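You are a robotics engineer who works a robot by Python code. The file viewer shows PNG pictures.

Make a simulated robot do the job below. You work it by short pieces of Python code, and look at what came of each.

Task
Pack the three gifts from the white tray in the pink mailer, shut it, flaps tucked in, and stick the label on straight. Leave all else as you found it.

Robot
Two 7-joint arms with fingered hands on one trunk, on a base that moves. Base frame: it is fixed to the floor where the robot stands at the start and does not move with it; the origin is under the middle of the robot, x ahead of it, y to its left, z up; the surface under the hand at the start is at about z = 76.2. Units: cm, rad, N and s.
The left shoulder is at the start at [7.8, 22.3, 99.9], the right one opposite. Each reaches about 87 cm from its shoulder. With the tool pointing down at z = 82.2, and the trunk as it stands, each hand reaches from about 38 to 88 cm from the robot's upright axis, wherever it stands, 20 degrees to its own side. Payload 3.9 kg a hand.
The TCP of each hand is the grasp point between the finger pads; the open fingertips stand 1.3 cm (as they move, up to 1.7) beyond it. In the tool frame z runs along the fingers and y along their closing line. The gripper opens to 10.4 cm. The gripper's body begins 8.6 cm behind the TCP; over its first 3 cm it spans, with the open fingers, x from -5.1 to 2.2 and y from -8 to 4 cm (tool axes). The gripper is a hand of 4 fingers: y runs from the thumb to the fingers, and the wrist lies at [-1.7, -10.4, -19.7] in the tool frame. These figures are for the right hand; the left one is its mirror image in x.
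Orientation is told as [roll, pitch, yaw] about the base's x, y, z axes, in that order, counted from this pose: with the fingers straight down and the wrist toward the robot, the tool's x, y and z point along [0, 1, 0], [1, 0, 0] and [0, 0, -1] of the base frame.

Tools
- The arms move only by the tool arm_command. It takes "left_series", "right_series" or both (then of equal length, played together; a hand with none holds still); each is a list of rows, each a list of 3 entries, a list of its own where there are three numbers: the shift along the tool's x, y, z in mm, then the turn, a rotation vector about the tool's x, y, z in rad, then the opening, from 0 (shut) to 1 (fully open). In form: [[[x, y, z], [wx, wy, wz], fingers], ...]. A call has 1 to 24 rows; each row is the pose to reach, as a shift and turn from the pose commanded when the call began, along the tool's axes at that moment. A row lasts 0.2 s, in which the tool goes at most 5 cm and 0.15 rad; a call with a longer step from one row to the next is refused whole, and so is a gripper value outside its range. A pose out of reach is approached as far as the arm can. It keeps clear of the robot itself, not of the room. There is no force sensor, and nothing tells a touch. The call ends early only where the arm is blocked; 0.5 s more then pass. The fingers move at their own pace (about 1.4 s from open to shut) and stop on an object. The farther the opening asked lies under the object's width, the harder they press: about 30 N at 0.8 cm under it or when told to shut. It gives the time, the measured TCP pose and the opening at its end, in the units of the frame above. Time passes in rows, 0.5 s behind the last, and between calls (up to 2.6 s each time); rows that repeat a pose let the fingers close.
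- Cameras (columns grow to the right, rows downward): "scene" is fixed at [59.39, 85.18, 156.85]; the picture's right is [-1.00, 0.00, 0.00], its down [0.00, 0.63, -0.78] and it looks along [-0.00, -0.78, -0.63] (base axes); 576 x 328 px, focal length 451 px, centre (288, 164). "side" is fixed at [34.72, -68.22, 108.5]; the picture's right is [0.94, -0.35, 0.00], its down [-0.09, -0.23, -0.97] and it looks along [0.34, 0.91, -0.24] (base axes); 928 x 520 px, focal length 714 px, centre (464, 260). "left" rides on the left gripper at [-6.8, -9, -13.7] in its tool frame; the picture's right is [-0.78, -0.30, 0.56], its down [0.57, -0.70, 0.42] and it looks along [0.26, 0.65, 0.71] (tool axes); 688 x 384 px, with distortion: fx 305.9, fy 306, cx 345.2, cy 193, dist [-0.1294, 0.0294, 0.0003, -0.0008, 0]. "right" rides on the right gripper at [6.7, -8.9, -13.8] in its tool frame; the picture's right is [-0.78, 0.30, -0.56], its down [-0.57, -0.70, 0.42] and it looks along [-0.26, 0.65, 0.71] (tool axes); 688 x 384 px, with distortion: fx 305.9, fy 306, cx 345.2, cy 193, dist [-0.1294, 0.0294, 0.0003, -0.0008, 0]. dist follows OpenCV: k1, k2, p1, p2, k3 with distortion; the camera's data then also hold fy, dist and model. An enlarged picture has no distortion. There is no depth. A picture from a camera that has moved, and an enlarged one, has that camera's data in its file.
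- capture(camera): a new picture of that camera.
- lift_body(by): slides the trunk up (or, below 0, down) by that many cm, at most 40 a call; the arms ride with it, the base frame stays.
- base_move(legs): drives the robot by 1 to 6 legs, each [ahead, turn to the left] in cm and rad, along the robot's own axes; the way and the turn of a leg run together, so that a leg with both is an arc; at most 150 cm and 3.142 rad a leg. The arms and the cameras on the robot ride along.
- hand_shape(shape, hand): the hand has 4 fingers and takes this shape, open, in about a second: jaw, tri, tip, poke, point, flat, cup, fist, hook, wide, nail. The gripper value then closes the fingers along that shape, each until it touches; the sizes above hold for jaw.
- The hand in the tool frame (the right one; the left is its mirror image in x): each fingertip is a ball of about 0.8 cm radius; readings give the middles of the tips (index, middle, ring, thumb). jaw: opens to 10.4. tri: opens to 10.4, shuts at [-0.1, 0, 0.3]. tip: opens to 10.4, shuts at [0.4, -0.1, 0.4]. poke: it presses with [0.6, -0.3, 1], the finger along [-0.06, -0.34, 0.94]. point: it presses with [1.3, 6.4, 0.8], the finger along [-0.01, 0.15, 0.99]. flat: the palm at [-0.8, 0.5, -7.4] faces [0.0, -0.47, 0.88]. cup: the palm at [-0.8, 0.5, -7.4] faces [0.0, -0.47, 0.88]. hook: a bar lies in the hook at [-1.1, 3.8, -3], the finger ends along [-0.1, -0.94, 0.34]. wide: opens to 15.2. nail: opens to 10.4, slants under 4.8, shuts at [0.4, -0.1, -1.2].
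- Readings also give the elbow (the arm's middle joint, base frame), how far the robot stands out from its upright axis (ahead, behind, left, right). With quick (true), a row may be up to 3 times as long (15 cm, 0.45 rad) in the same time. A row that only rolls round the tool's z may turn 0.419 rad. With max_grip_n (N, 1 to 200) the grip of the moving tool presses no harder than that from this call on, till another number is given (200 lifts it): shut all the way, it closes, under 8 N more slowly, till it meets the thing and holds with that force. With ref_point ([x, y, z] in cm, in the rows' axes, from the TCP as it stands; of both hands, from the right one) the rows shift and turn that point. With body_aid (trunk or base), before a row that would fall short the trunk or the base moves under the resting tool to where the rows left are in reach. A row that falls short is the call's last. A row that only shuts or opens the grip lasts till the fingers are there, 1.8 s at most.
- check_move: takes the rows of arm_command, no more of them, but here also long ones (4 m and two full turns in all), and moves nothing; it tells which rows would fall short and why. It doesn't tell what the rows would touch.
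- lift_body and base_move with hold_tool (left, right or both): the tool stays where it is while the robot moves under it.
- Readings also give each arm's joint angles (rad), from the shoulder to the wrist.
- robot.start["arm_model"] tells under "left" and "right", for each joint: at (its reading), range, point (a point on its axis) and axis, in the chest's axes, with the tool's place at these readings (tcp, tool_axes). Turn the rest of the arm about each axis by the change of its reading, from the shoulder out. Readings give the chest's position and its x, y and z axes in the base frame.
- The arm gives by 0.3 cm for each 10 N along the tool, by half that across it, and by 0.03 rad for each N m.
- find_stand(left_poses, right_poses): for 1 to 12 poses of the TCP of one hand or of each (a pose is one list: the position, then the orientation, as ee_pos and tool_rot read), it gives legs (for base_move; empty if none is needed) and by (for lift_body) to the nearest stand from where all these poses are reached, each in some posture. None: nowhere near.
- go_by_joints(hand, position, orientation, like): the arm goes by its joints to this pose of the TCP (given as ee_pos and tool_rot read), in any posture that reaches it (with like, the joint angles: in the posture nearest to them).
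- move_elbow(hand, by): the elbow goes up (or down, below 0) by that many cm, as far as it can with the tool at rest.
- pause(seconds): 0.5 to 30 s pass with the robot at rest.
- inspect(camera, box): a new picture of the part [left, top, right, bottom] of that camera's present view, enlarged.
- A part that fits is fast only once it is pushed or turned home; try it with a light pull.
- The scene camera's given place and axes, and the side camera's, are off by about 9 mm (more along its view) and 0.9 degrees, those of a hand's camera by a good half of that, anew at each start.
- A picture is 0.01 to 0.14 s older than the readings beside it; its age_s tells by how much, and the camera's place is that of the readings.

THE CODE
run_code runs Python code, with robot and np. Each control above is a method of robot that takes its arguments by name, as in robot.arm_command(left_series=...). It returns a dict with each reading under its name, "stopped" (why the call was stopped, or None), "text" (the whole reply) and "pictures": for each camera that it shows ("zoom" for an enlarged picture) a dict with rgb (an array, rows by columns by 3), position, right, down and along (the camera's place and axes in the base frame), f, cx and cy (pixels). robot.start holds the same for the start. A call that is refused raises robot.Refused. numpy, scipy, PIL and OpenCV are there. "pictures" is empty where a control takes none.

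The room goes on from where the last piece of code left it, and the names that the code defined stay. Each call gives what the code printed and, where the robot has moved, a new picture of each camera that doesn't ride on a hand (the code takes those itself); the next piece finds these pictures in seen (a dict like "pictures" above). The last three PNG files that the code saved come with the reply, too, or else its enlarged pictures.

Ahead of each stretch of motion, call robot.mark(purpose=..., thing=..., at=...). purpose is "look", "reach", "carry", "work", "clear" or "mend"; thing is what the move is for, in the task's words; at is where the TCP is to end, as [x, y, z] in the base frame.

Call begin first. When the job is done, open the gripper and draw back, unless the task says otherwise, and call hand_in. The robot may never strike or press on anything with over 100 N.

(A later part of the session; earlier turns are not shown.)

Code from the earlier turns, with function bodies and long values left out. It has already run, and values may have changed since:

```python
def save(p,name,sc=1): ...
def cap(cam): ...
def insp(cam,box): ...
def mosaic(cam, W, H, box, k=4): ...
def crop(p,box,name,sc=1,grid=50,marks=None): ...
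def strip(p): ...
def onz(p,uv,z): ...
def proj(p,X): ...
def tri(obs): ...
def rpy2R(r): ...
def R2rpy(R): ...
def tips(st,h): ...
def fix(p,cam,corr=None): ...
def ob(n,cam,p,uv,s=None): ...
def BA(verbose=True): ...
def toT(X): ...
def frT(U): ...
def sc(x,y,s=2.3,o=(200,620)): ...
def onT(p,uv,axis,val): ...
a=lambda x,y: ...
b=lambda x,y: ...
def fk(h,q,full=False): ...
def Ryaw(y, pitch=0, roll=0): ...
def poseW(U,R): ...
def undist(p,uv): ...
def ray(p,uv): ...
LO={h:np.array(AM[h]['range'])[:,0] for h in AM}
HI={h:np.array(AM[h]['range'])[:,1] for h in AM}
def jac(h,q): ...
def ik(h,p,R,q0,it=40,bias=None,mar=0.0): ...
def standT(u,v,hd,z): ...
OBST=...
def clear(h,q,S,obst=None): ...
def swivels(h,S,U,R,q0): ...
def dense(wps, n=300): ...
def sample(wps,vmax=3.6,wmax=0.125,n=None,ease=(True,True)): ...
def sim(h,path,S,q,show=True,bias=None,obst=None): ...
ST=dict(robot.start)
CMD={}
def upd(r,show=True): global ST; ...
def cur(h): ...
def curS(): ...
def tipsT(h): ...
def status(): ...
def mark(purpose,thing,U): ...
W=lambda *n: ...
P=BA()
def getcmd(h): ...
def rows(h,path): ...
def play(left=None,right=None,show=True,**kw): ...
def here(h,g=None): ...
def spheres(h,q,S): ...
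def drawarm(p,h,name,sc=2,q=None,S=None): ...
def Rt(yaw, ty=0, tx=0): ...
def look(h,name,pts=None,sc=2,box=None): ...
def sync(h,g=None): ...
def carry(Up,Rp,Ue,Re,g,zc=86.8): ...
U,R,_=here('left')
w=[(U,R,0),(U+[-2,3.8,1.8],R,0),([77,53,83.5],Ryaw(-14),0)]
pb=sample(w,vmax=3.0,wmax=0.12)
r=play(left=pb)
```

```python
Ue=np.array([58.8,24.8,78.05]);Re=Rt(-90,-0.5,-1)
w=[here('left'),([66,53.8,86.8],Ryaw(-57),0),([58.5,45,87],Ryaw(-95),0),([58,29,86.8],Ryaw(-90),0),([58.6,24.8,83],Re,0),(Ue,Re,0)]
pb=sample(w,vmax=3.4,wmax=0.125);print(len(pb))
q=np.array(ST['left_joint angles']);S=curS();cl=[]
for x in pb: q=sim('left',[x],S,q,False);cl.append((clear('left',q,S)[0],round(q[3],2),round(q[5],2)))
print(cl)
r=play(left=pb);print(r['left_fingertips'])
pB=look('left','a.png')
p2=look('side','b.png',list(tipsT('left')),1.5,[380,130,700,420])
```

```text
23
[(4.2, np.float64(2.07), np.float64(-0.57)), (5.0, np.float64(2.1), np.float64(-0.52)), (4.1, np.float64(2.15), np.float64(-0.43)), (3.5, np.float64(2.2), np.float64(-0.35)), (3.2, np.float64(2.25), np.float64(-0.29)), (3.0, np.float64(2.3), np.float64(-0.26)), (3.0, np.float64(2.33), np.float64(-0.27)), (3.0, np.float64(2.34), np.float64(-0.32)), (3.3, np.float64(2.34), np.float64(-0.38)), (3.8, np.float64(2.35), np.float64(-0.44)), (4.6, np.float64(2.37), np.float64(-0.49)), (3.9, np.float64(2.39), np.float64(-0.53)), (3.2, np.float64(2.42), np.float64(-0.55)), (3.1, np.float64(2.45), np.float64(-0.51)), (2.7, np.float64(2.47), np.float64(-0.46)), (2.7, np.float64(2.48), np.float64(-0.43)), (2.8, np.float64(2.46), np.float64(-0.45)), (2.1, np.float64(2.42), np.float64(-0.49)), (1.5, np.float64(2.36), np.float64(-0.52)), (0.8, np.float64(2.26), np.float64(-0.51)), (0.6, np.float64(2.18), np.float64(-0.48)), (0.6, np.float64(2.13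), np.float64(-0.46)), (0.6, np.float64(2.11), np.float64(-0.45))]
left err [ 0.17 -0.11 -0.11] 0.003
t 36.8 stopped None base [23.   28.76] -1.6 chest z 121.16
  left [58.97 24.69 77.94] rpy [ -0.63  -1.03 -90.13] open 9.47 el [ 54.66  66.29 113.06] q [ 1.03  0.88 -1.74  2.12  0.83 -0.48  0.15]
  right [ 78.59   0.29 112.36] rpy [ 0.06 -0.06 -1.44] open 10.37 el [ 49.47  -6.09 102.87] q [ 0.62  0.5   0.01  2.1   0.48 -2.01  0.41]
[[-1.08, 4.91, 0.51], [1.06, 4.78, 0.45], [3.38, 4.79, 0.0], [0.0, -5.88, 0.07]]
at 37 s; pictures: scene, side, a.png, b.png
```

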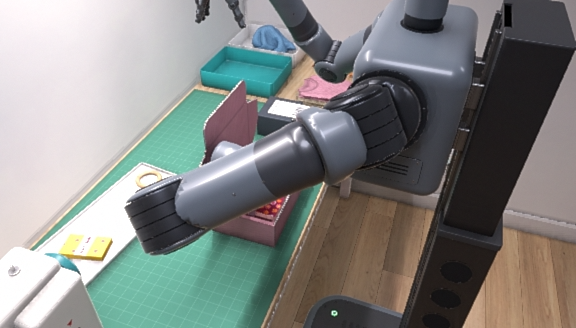

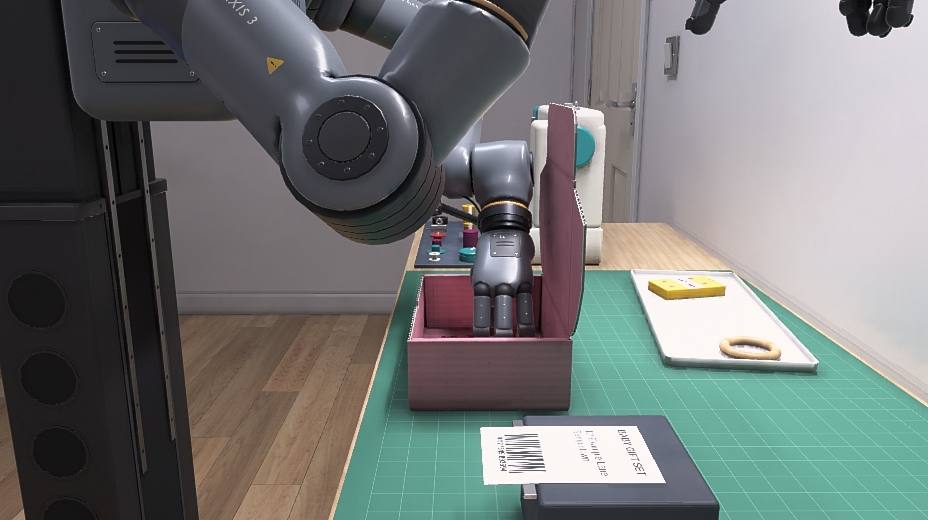

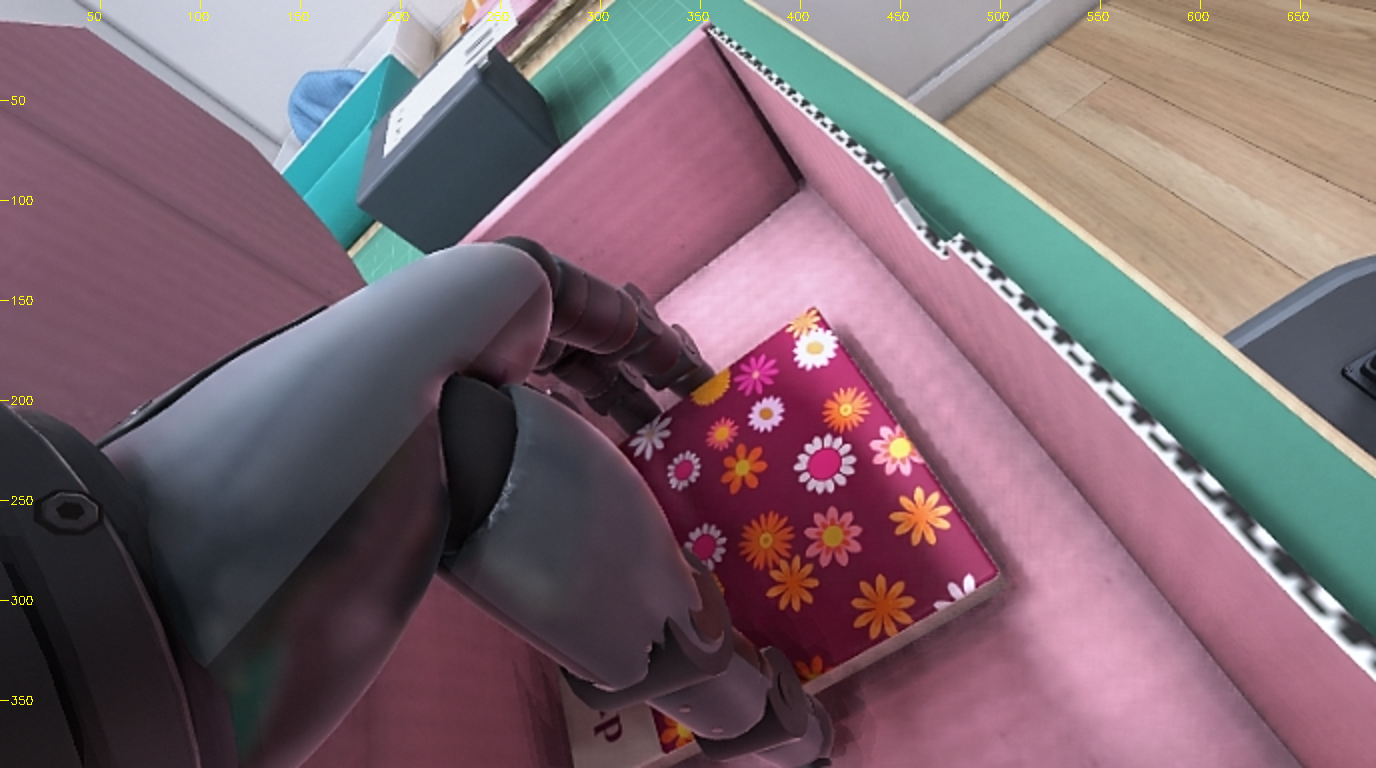

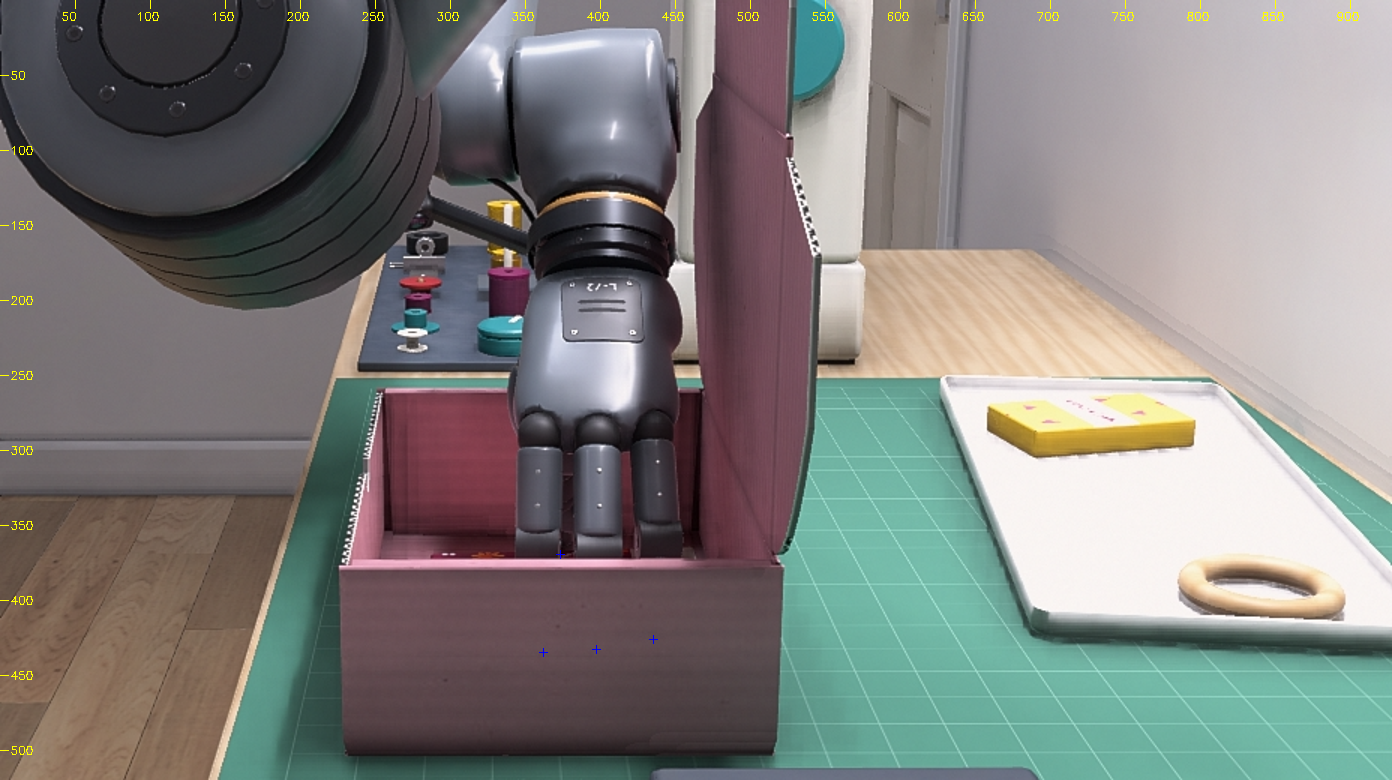

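```python
mark('clear','bandana gift',[58.5,25.3,86])
r=upd(robot.hand_shape(shape='tri',hand='left'));print(r['left_fingertips'])
S=curS();q0=np.array(ST['left_joint angles'])
def simrep(h,path,q=None,S=None,obst=None):
    q=np.array(ST[h+'_joint angles']) if q is None else q;S=curS() if S is None else S;out=[]
    for U,R,g in path:
        q,e=ik(h,S[1].T@(U-S[0]),S[1].T@R,q);c=clear(h,q,S,obst)
        out.append((c,e,np.min(np.minimum(q-LO[h],HI[h]-q)),int(np.argmin(np.minimum(q-LO[h],HI[h]-q))),abs(q[5])))
    i=int(np.argmin([o[0][0] for o in out]));j=int(np.argmin([o[2] for o in out]))
    print(len(path),'rows; min clear',out[i][0],'row',i,'max err %.2f'%max(o[1] for o in out),'min margin %.2f j%d row %d'%(out[j][2],out[j][3]+1,j),'min|q6| %.2f'%min(o[4] for o in out),'end el',S[0]+S[1]@fk(h,q,True)[2][3],q,'end clear',out[-1][0])
    return q
for ty in (0,6,10):
    Rc=Rt(-76.6,ty);Uc=np.array([90.1,52.66,77.8])
    w=[here('left',1.0),([58.6,25.3,83],Re,1),([58,29,86.8],Ryaw(-90),0.9),([58.8,45,87],Ryaw(-90),0.8),([67,51.5,86.8],Ryaw(-68),0.75),([86,52.4,84],Rc,0.72),(Uc+[0,0,3],Rc,0.72),(Uc,Rc,0.72)]
    print(ty,Rc[:,2]);q=simrep('left',sample(w))
pB=look('left','a.png')
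```

```text
t 37.7 stopped None base [22.99 28.76] -1.6 chest z 121.34
  left [58.84 24.73 78.34] rpy [ -0.57  -0.46 -90.08] open 10.29 el [ 54.95  66.38 113.15] q [ 1.03  0.88 -1.73  2.12  0.84 -0.49  0.15]
  right [ 78.57   0.49 112.36] rpy [ 0.06 -0.06 -1.44] open 10.37 el [ 49.13  -5.81 102.86] q [ 0.62  0.5   0.01  2.1   0.48 -2.01  0.41]
[[-1.12, 5.7, 0.24], [1.14, 5.88, 0.44], [3.05, -0.79, -5.22], [0.04, -6.74, -0.28]]
0 [ 0.  0. -1.]
22 rows; min clear (0.3, 'wrist', 'sew') row 17 max err 0.01 min margin 0.03 j4 row 6 min|q6| 0.39 end el [ 58.29  60.18 113.67] [ 1.13  0.67 -1.38  0.6   2.33 -1.04 -1.51] end clear (1.7, 'wrist', 'sew')
6 [ 0.1   0.02 -0.99]
22 rows; min clear (0.6, 'wrist', 'lid') row 0 max err 0.01 min margin 0.03 j4 row 6 min|q6| 0.39 end el [ 56.75  64.18 114.84] [ 1.1   0.82 -1.42  0.89  2.3  -0.84 -1.46] end clear (1.0, 'wrist', 'sew')
10 [ 0.17  0.04 -0.98]
22 rows; min clear (0.6, 'wrist', 'lid') row 0 max err 0.01 min margin 0.03 j4 row 6 min|q6| 0.39 end el [ 55.89  65.82 115.34] [ 1.09  0.88 -1.44  1.02  2.27 -0.73 -1.44] end clear (0.9, 'wrist', 'sew')
at 38 s; pictures: scene, side, a.png
```

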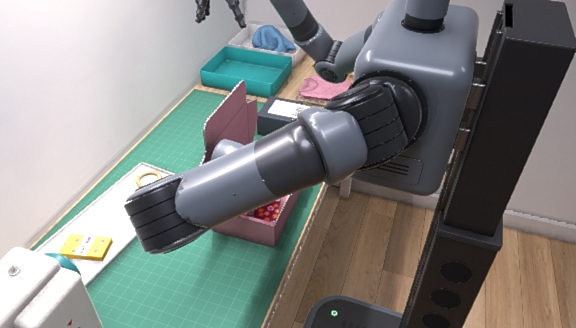

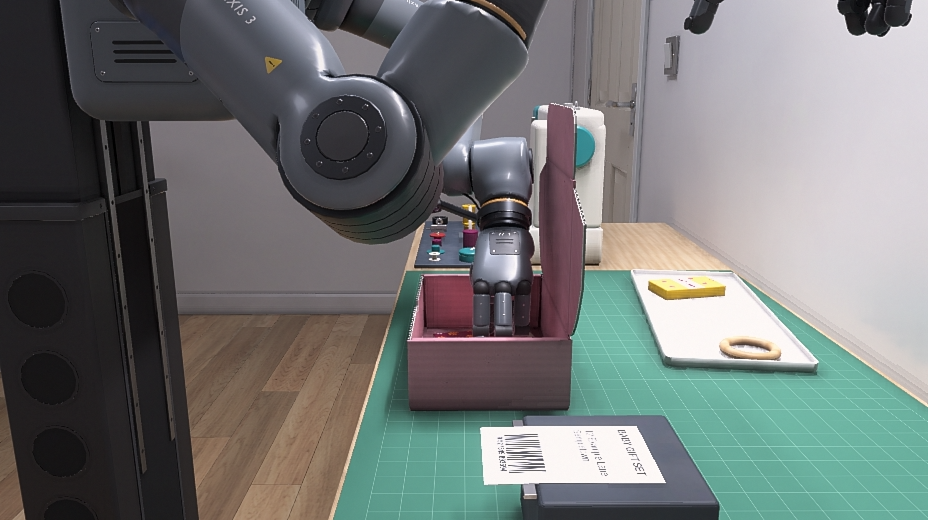

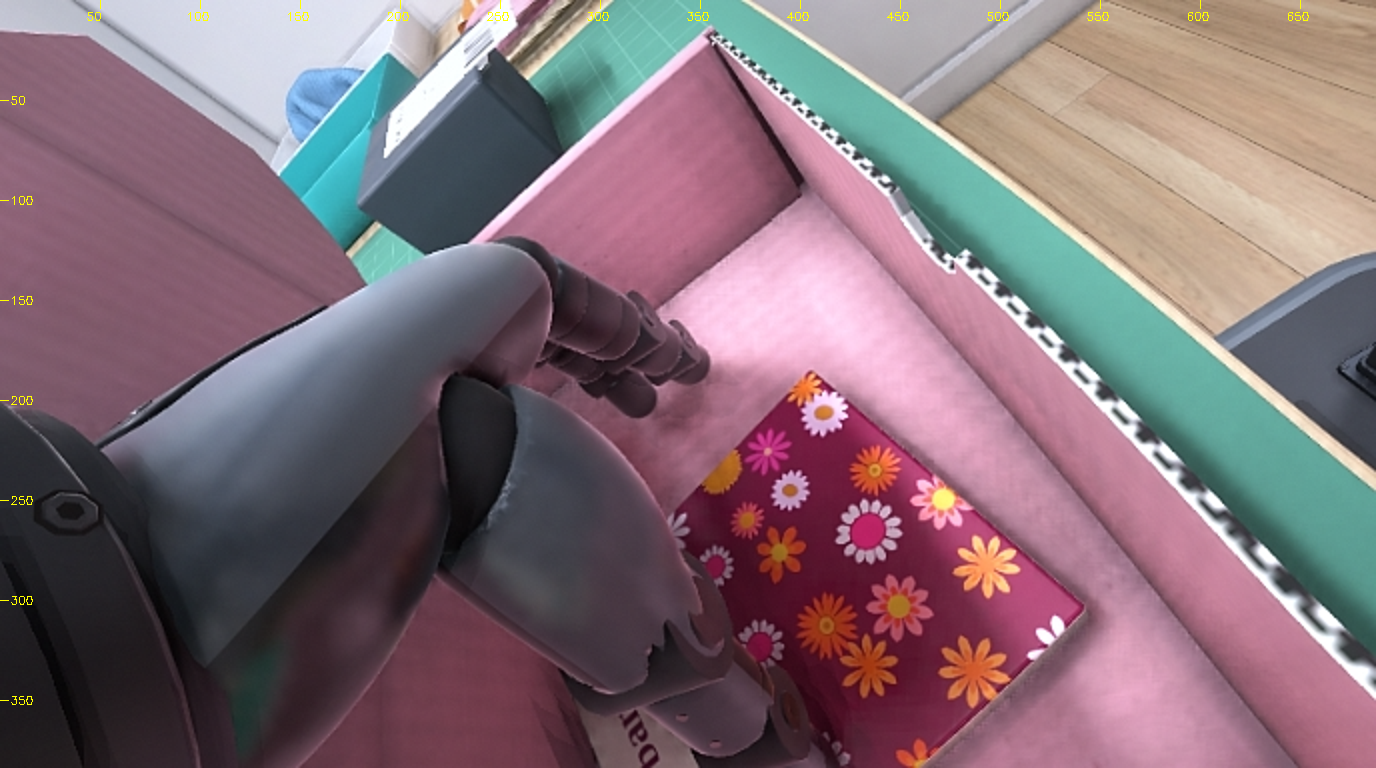

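```python
a_,b_=[onT(pB,np.array(q)/2,2,77.75) for q in [(810,371),(1085,606)]]
d=(b_-a_);print(a_,b_,np.linalg.norm(d));d/=np.linalg.norm(d);n_=np.array([d[1],-d[0],0]);print(np.degrees(np.arctan2(n_[1],n_[0])),a_+11.8*n_,b_+11.8*n_,(a_+b_)/2+5.9*n_)
print(tipsT('left'))
print('floor corner',onT(pB,(803/2,192/2),2,76.5),'rim',onT(pB,(712/2,32/2),2,83.77))
p2=look('scene','b.png',None,2,[205,180,305,250])
```

```text
[54.51 21.75 77.75] [52.12 30.88 77.75] 9.437707879052446
14.656548605828354 [65.93 24.74 77.75] [63.54 33.87 77.75] [59.03 27.81 77.75]
[[57.71 19.03 78.16]
 [59.97 18.84 77.94]
 [61.94 25.56 83.52]
 [58.89 31.47 78.57]]
floor corner [51.11 13.34 76.5 ] rim [50.65 12.97 83.77]
at 38 s; pictures: b.png
```

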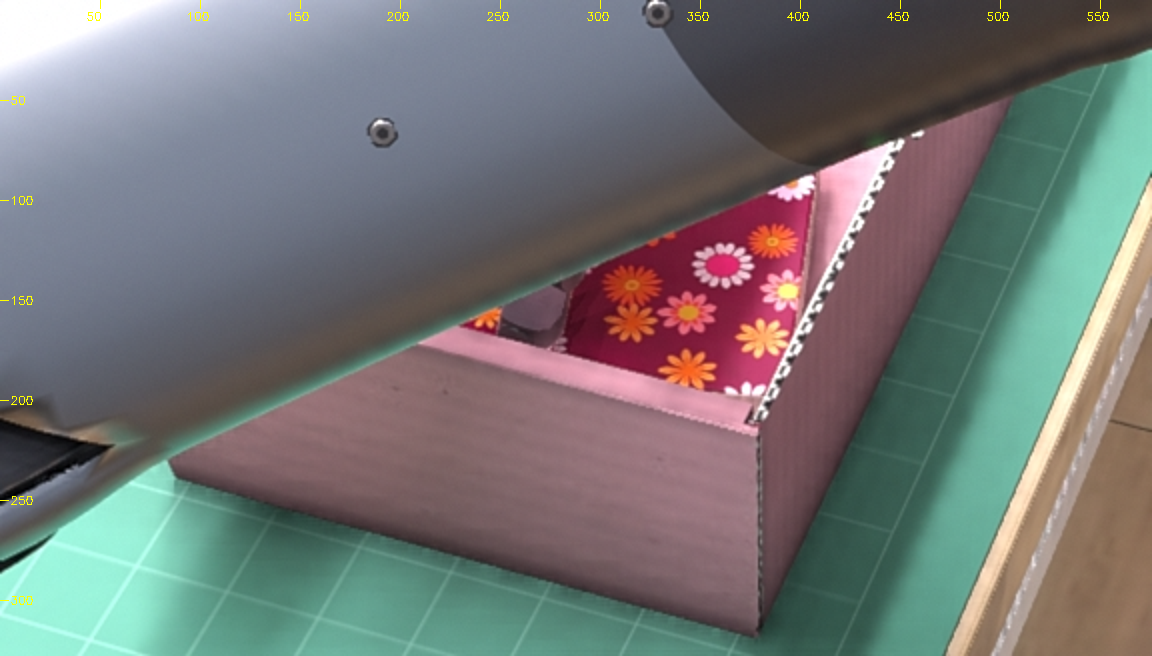

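```python
CMD.clear();U,R,_=here('left')
Rq=Rt(-75.3,0,-1.2);Uq=np.array([59.0,27.9,77.7])
mark('mend','bandana gift',[59.2,25.0,77.75])
w=[(U,R,1),(U+[0,0.5,1.6],R,1),(Uq+[0,0,2.0],Rq,1),(Uq,Rq,1)]
pa=sample(w,vmax=1.6,wmax=0.1)
simrep('left',pa)
r=play(left=pa+[(Uq,Rq,0.0)],max_grip_n=4);print(r['left_fingertips'],tipsT('left'))
pB=look('left','a.png')
```

```text
8 rows; min clear (0.5, 'wrist', 'lid') row 0 max err 0.00 min margin 0.29 j4 row 4 min|q6| 0.49 end el [ 49.55  70.29 110.01] [ 0.78  0.98 -1.61  2.18  0.48 -0.56  0.44] end clear (2.0, 'thumb', 'wl')
left err [ 0.05 -0.09 -0.09] 0.009
t 40.5 stopped None base [23.   28.76] -1.6 chest z 121.32
  left [59.05 27.81 77.61] rpy [ -0.23  -1.6  -75.12] open 9.07 el [ 49.16  70.65 109.36] q [ 0.76  0.98 -1.59  2.18  0.48 -0.56  0.43]
  right [ 78.67   0.29 112.43] rpy [ 0.06 -0.06 -1.44] open 10.37 el [ 49.46  -6.45 102.8 ] q [ 0.62  0.5   0.01  2.1   0.48 -2.01  0.41]
[[-1.18, 5.58, 0.4], [1.11, 5.42, 0.34], [2.98, -0.74, -5.39], [-0.02, -5.53, 0.16]] [[59.34 22.11 77.37]
 [61.51 22.85 77.42]
 [61.72 29.45 82.97]
 [57.61 33.15 77.3 ]]
at 40 s; pictures: scene, side, a.png
```

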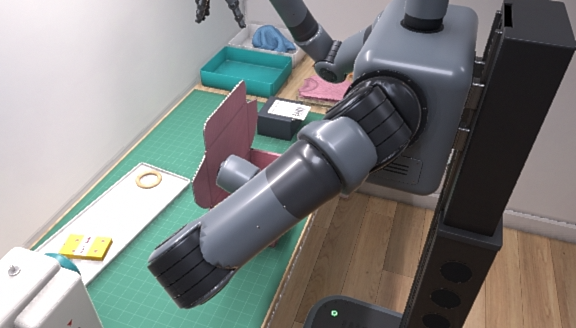

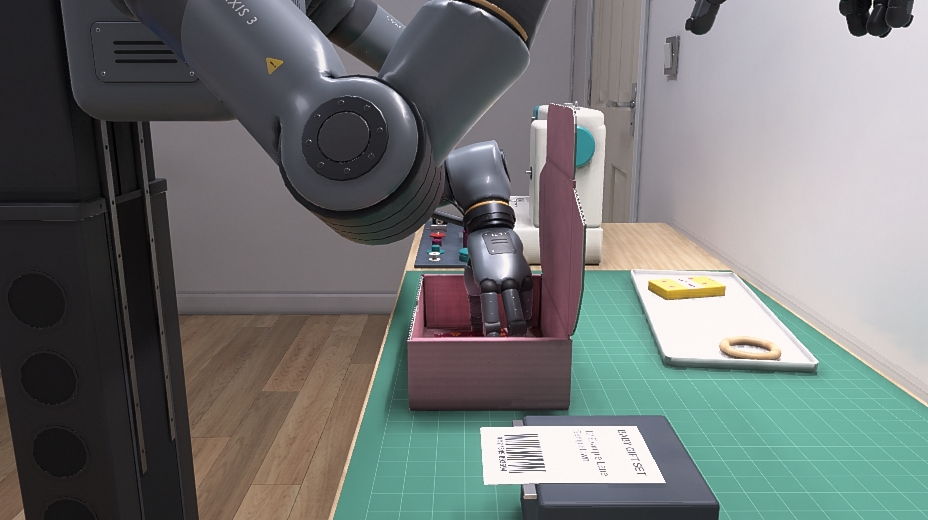

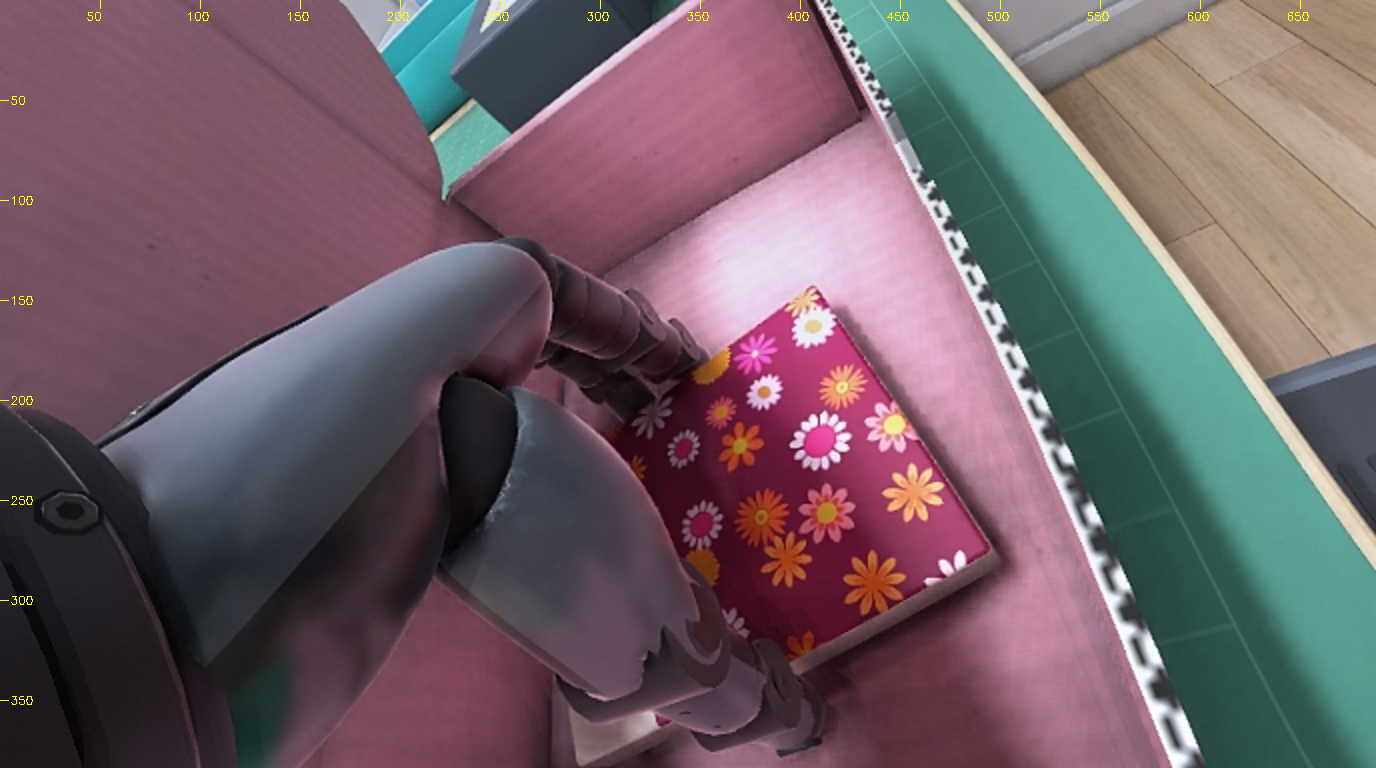

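```python
Rq2=Rt(-90,0,-1.2);Uq2=np.array([59.1,25.3,77.85])
pa=sample([here('left',0),(Uq2,Rq2,0)],vmax=1.5,wmax=0.1)
r=play(left=pa+[(Uq2,Rq2,1.0)]);print(tipsT('left'))
pB=look('left','a.png')
OBST['sew']=([68,71,76],[83,110,105.5]);OBST['wheel']=([70,68.3,94],[80.2,72,104])
Rc=Rt(-76.6,4,-0.8);Uc=np.array([90.1,52.66,77.8])
w=[here('left',1.0),([58.6,25.5,83],Rq2,1),([58,29,86.8],Ryaw(-90),0.9),([58.8,45,87],Ryaw(-90),0.8),([67,51,86.8],Ryaw(-66),0.75),([83,50.5,84.5],Rt(-72,4),0.72),(Uc+[0,0,3.2],Rc,0.72)]
pc=sample(w);q=simrep('left',pc[5:]+[(Uc,Rc,0)])
```

```text
left err [ 0.   -0.07 -0.21] 0.014
t 42.6 stopped None base [22.99 28.76] -1.6 chest z 121.32
  left [59.1  25.23 77.64] rpy [ -0.23  -1.89 -89.68] open 10.3 el [ 54.32  66.92 112.92] q [ 1.01  0.9  -1.75  2.11  0.8  -0.44  0.15]
  right [ 78.67   0.31 112.45] rpy [ 0.06 -0.06 -1.44] open 10.37 el [ 49.46  -6.45 102.8 ] q [ 0.62  0.5   0.01  2.1   0.48 -2.01  0.41]
[[57.99 19.72 77.41]
 [60.21 19.12 77.44]
 [62.09 26.12 83.04]
 [59.08 31.41 77.42]]
17 rows; min clear (2.7, 'palm', 'flaps') row 4 max err 0.01 min margin 0.02 j4 row 1 min|q6| 0.35 end el [ 57.17  63.27 114.41] [ 1.1   0.78 -1.4   0.81  2.33 -0.9  -1.49] end clear (3.3, 'fore', 'wheel')
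at 43 s; pictures: scene, side, a.png
```

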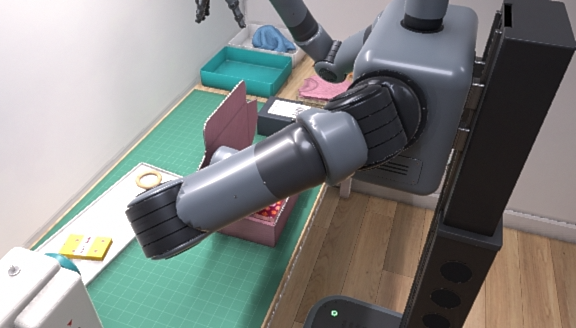

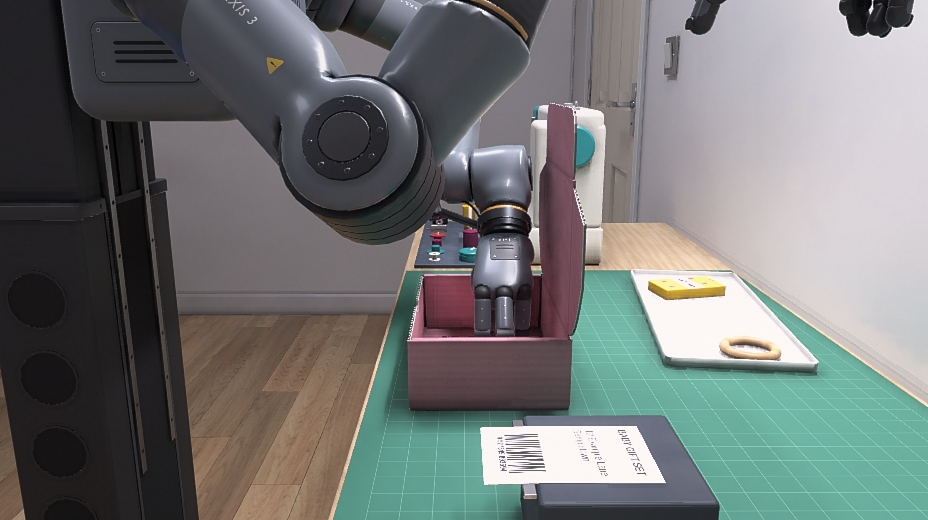

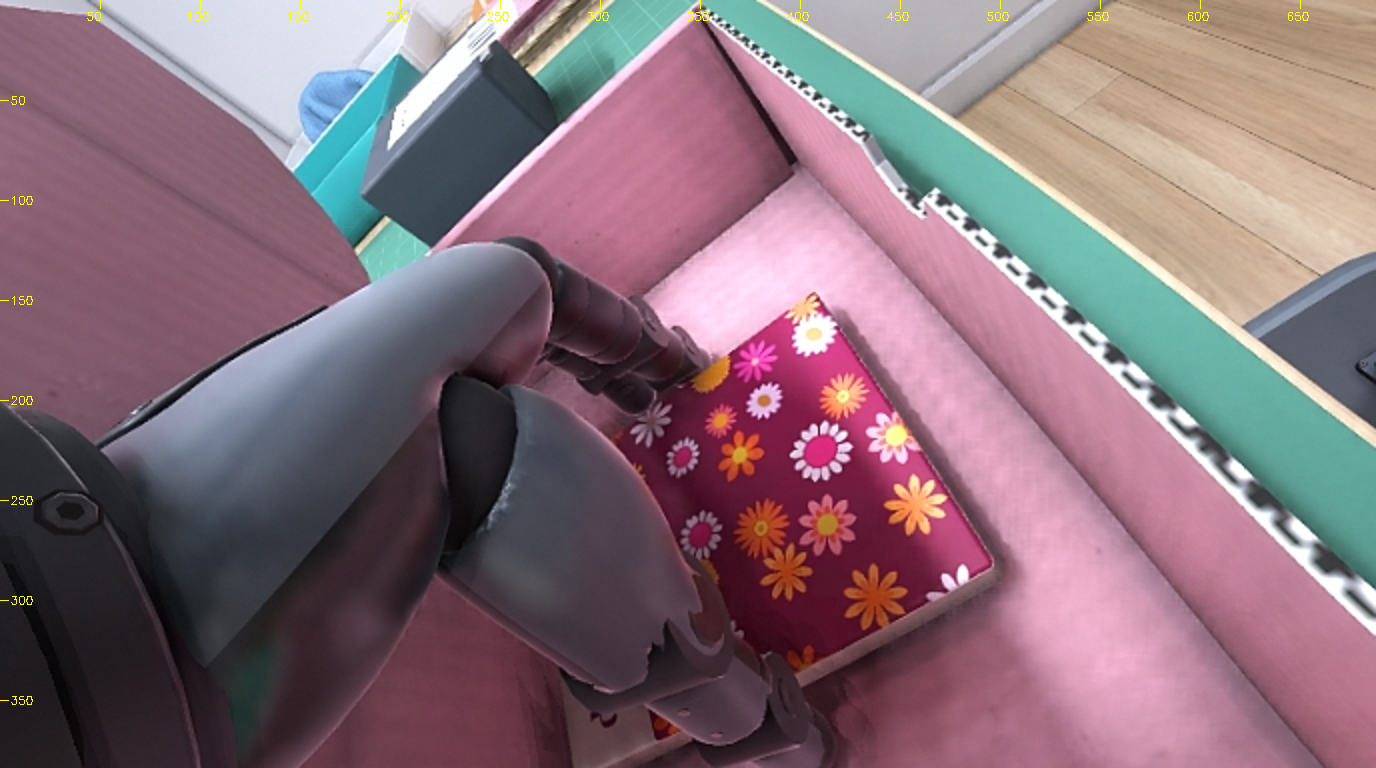

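```python
a_,b_=[onT(pB,np.array(q)/2,2,77.75) for q in [(815,293),(993,567)]];print(a_,b_)
mark('reach','wash cloth gift',Uc)
w=[here('left',1.0),([59.0,25.1,80.5],Rq2,1),([58.3,27,85.8],Rq2,1),([58.2,33,87],Ryaw(-91),0.9),([59,45,87],Ryaw(-92),0.8),([67,51,86.8],Ryaw(-66),0.75),([83,50.5,84.5],Rt(-72,4),0.74),(Uc+[0,0,3.2],Rc,0.74)]
pc=sample(w);q=simrep('left',pc+[(Uc,Rc,0)])
r=play(left=pc);print(r['left_fingertips'],tipsT('left'))
CL=[toT(P[n]) for n in('w1','w2','w3','w4')];tp=tipsT('left')
pB=look('left','a.png',CL+list(tp)+[[t[0],t[1],76.65] for t in tp])
p2=look('side','b.png',CL+list(tp),1.5,[600,210,800,340])
```

```text
[53.35 20.61 77.75] [53.51 30.1  77.75]
22 rows; min clear (0.4, 'wrist', 'lid') row 0 max err 0.01 min margin 0.03 j4 row 6 min|q6| 0.35 end el [ 57.09  63.34 114.28] [ 1.09  0.79 -1.38  0.82  2.31 -0.9  -1.48] end clear (3.2, 'fore', 'wheel')
left err [-0.1   0.17 -0.64] 0.01
t 47.3 stopped None base [22.99 28.76] -1.6 chest z 121.68
  left [90.   52.83 80.36] rpy [  3.84  -1.38 -76.56] open 7.73 el [ 56.59  65.25 115.57] q [ 1.09  0.86 -1.35  0.93  2.27 -0.91 -1.42]
  right [ 78.67   0.35 112.45] rpy [ 0.06 -0.06 -1.44] open 10.37 el [ 49.14  -6.17 103.25] q [ 0.61  0.5   0.    2.1   0.48 -2.    0.41]
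[[-1.12, 4.61, 0.39], [1.11, 4.64, 0.37], [2.99, -0.72, -5.43], [0.02, -4.72, 0.32]] [[90.02 48.08 80.01]
 [92.19 48.57 80.18]
 [92.35 54.27 85.96]
 [88.95 57.42 79.93]]
at 47 s; pictures: scene, side, a.png, b.png
```

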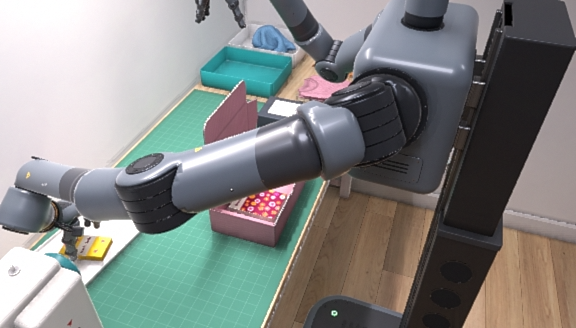

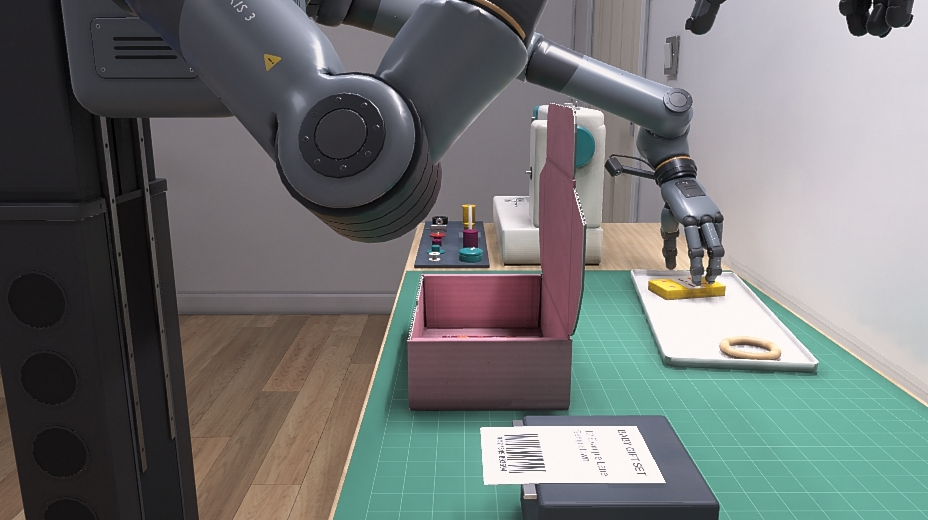

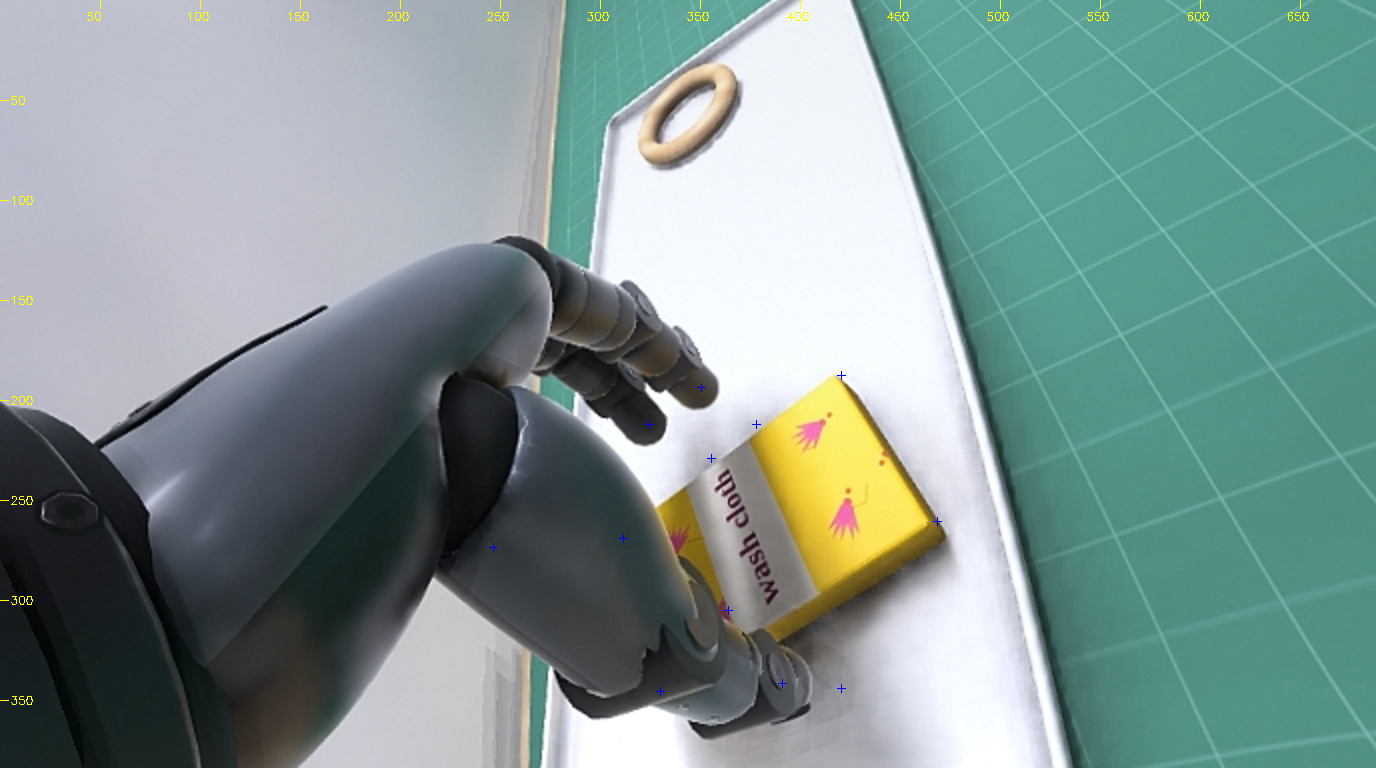

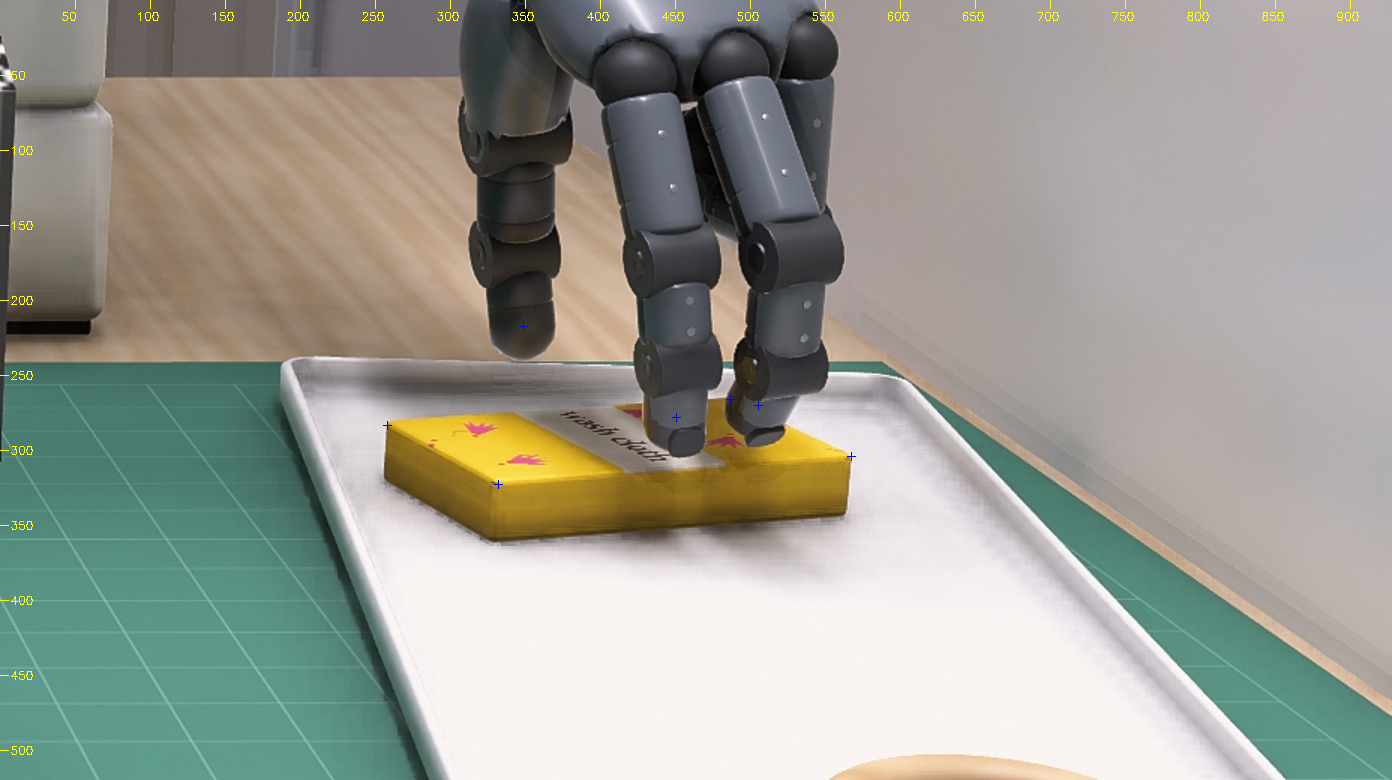

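```python
CMD.clear();Rc=Rt(-76.6,3.5,-0.5);Uc=np.array([90.15,52.7,77.98])
pa=sample([here('left',0.74),(Uc,Rc,0.74)],vmax=1.4)
r=play(left=pa+[(Uc,Rc,0.0)],max_grip_n=8);print(r['left_fingertips'],tipsT('left'))
if 5<r['left_opening']<6.3:
    mark('carry','wash cloth gift',[59.1,25.3,79.2])
    pb=sample([(Uc,Rc,0),(Uc+[-0.5,-0.2,3],Rc,0),([83,50.5,84.5],Rt(-72,3.5),0)],vmax=2.6)
    r=play(left=pb);print(r['left_fingertips'])
pB=look('left','a.png')
p2=look('side','b.png',None,1.5,[580,190,780,320])
```

```text
left err [ 0.03 -0.06  0.02] 0.003
t 49.7 stopped None base [23.   28.76] -1.6 chest z 121.7
  left [90.18 52.64 78.  ] rpy [  3.55  -0.4  -76.5 ] open 5.51 el [ 57.26  63.03 114.64] q [ 1.09  0.78 -1.38  0.81  2.29 -0.91 -1.47]
  right [ 78.68   0.33 112.45] rpy [ 0.06 -0.06 -1.44] open 10.37 el [ 49.14  -6.17 103.25] q [ 0.61  0.5   0.    2.1   0.48 -2.    0.41]
[[-1.09, 3.46, 0.38], [1.15, 3.53, 0.44], [2.99, -0.72, -5.43], [-0.03, -3.68, 0.38]] [[89.96 49.02 77.58]
 [92.15 49.48 77.66]
 [92.58 53.99 83.6 ]
 [89.32 56.21 77.59]]
left err [-0.08 -0.05  0.26] 0.006
t 51.6 stopped None base [23.   28.76] -1.6 chest z 121.31
  left [82.92 50.45 84.76] rpy [  3.32  -0.23 -71.8 ] open 5.21 el [ 52.35  71.67 122.53] q [ 1.25  1.21 -1.61  1.59  2.19 -0.59 -1.03]
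  right [ 78.7    0.33 112.44] rpy [ 0.06 -0.06 -1.44] open 10.37 el [ 49.31  -6.54 102.82] q [ 0.62  0.5   0.01  2.1   0.48 -2.01  0.41]
[[-0.97, 3.44, 0.42], [1.1, 3.38, 0.36], [2.96, -0.53, -6.45], [-0.1, -3.6, 0.37]]
at 52 s; pictures: scene, side, a.png, b.png
```

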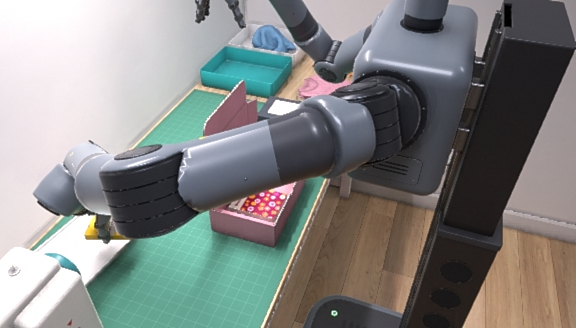

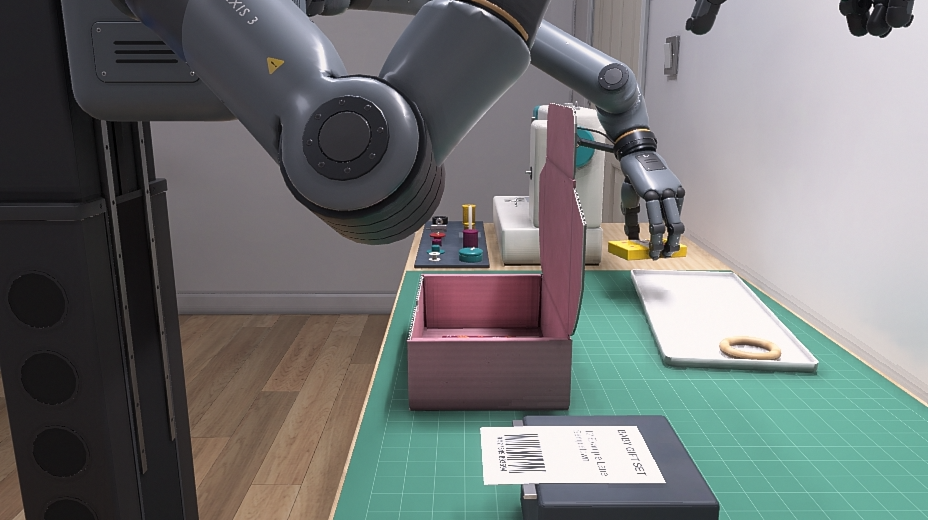

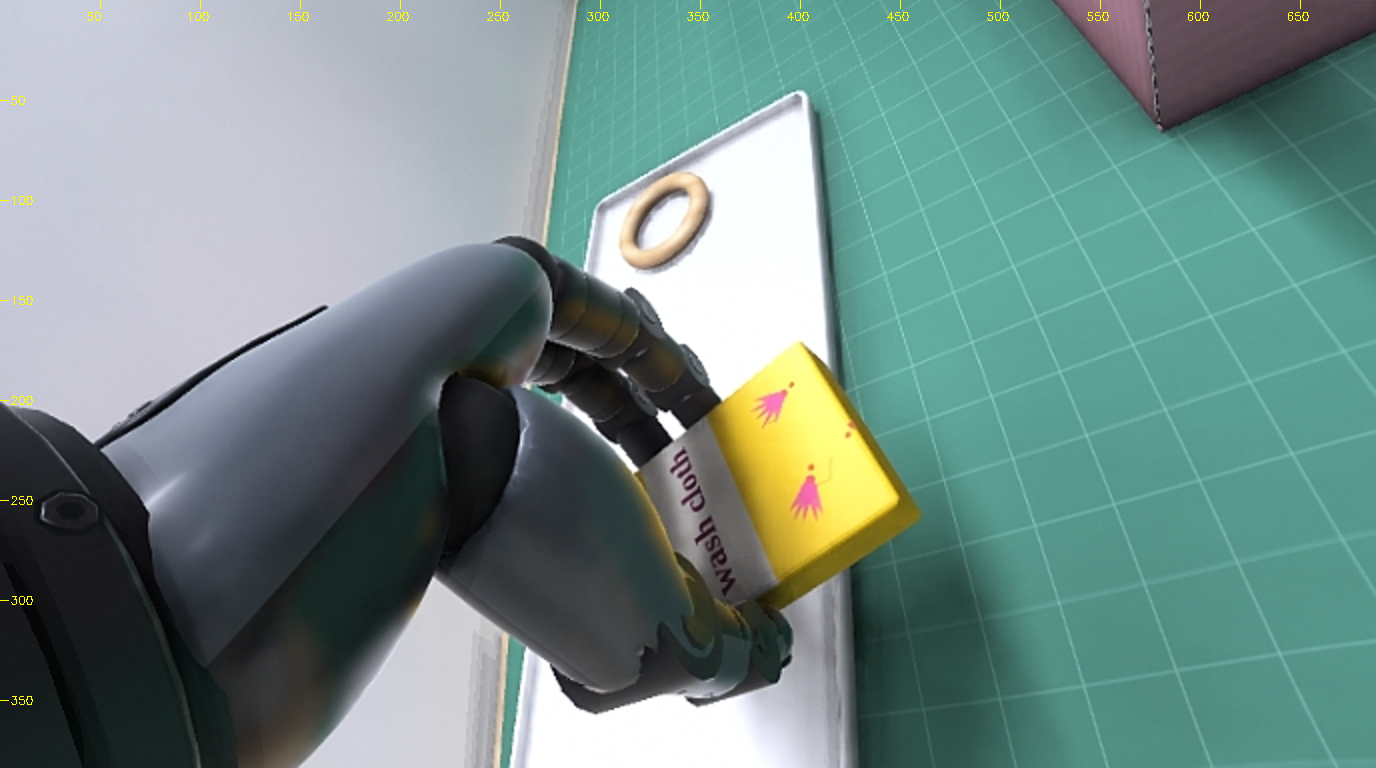

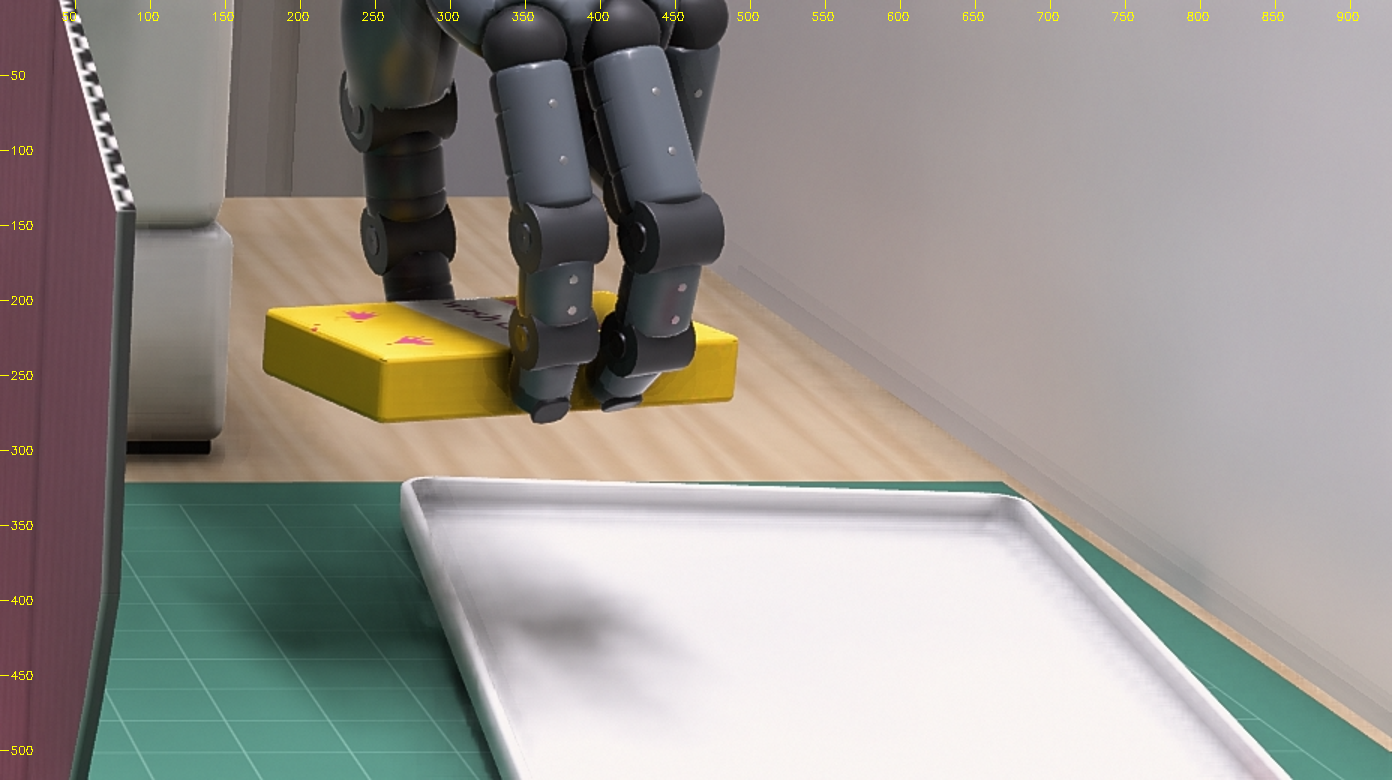

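```python
Ue=np.array([59.3,25.35,79.2]);Re=Rt(-90,3.5,-0.5)
w=[here('left'),([67,51.5,86.8],Ryaw(-66),0),([58.8,45,87],Ryaw(-93),0),([58.3,30,86.9],Rt(-90,2),0),([59.1,25.4,83.5],Re,0),(Ue,Re,0)]
pb=sample(w,vmax=3.5);simrep('left',pb)
r=play(left=pb);print(r['left_fingertips'])
pB=look('left','a.png')
```

```text
19 rows; min clear (1.4, 'wrist', 'lid') row 17 max err 0.01 min margin 0.03 j4 row 11 min|q6| 0.35 end el [ 55.05  66.9  114.67] [ 1.08  0.91 -1.81  2.16  0.64 -0.46  0.3 ] end clear (1.4, 'wrist', 'lid')
left err [-0.11 -0.12  0.08] 0.002
t 55.8 stopped None base [22.99 28.76] -1.6 chest z 121.22
  left [59.19 25.23 79.28] rpy [  3.44  -0.52 -90.08] open 5.21 el [ 54.43  67.03 113.74] q [ 1.05  0.92 -1.77  2.17  0.67 -0.49  0.26]
  right [ 78.65   0.33 112.46] rpy [ 0.06 -0.06 -1.44] open 10.37 el [ 49.14  -6.36 103.22] q [ 0.63  0.5   0.01  2.1   0.49 -2.01  0.41]
[[-0.97, 3.44, 0.42], [1.1, 3.38, 0.36], [2.99, -0.42, -6.41], [-0.1, -3.52, 0.31]]
at 56 s; pictures: scene, side, a.png
```

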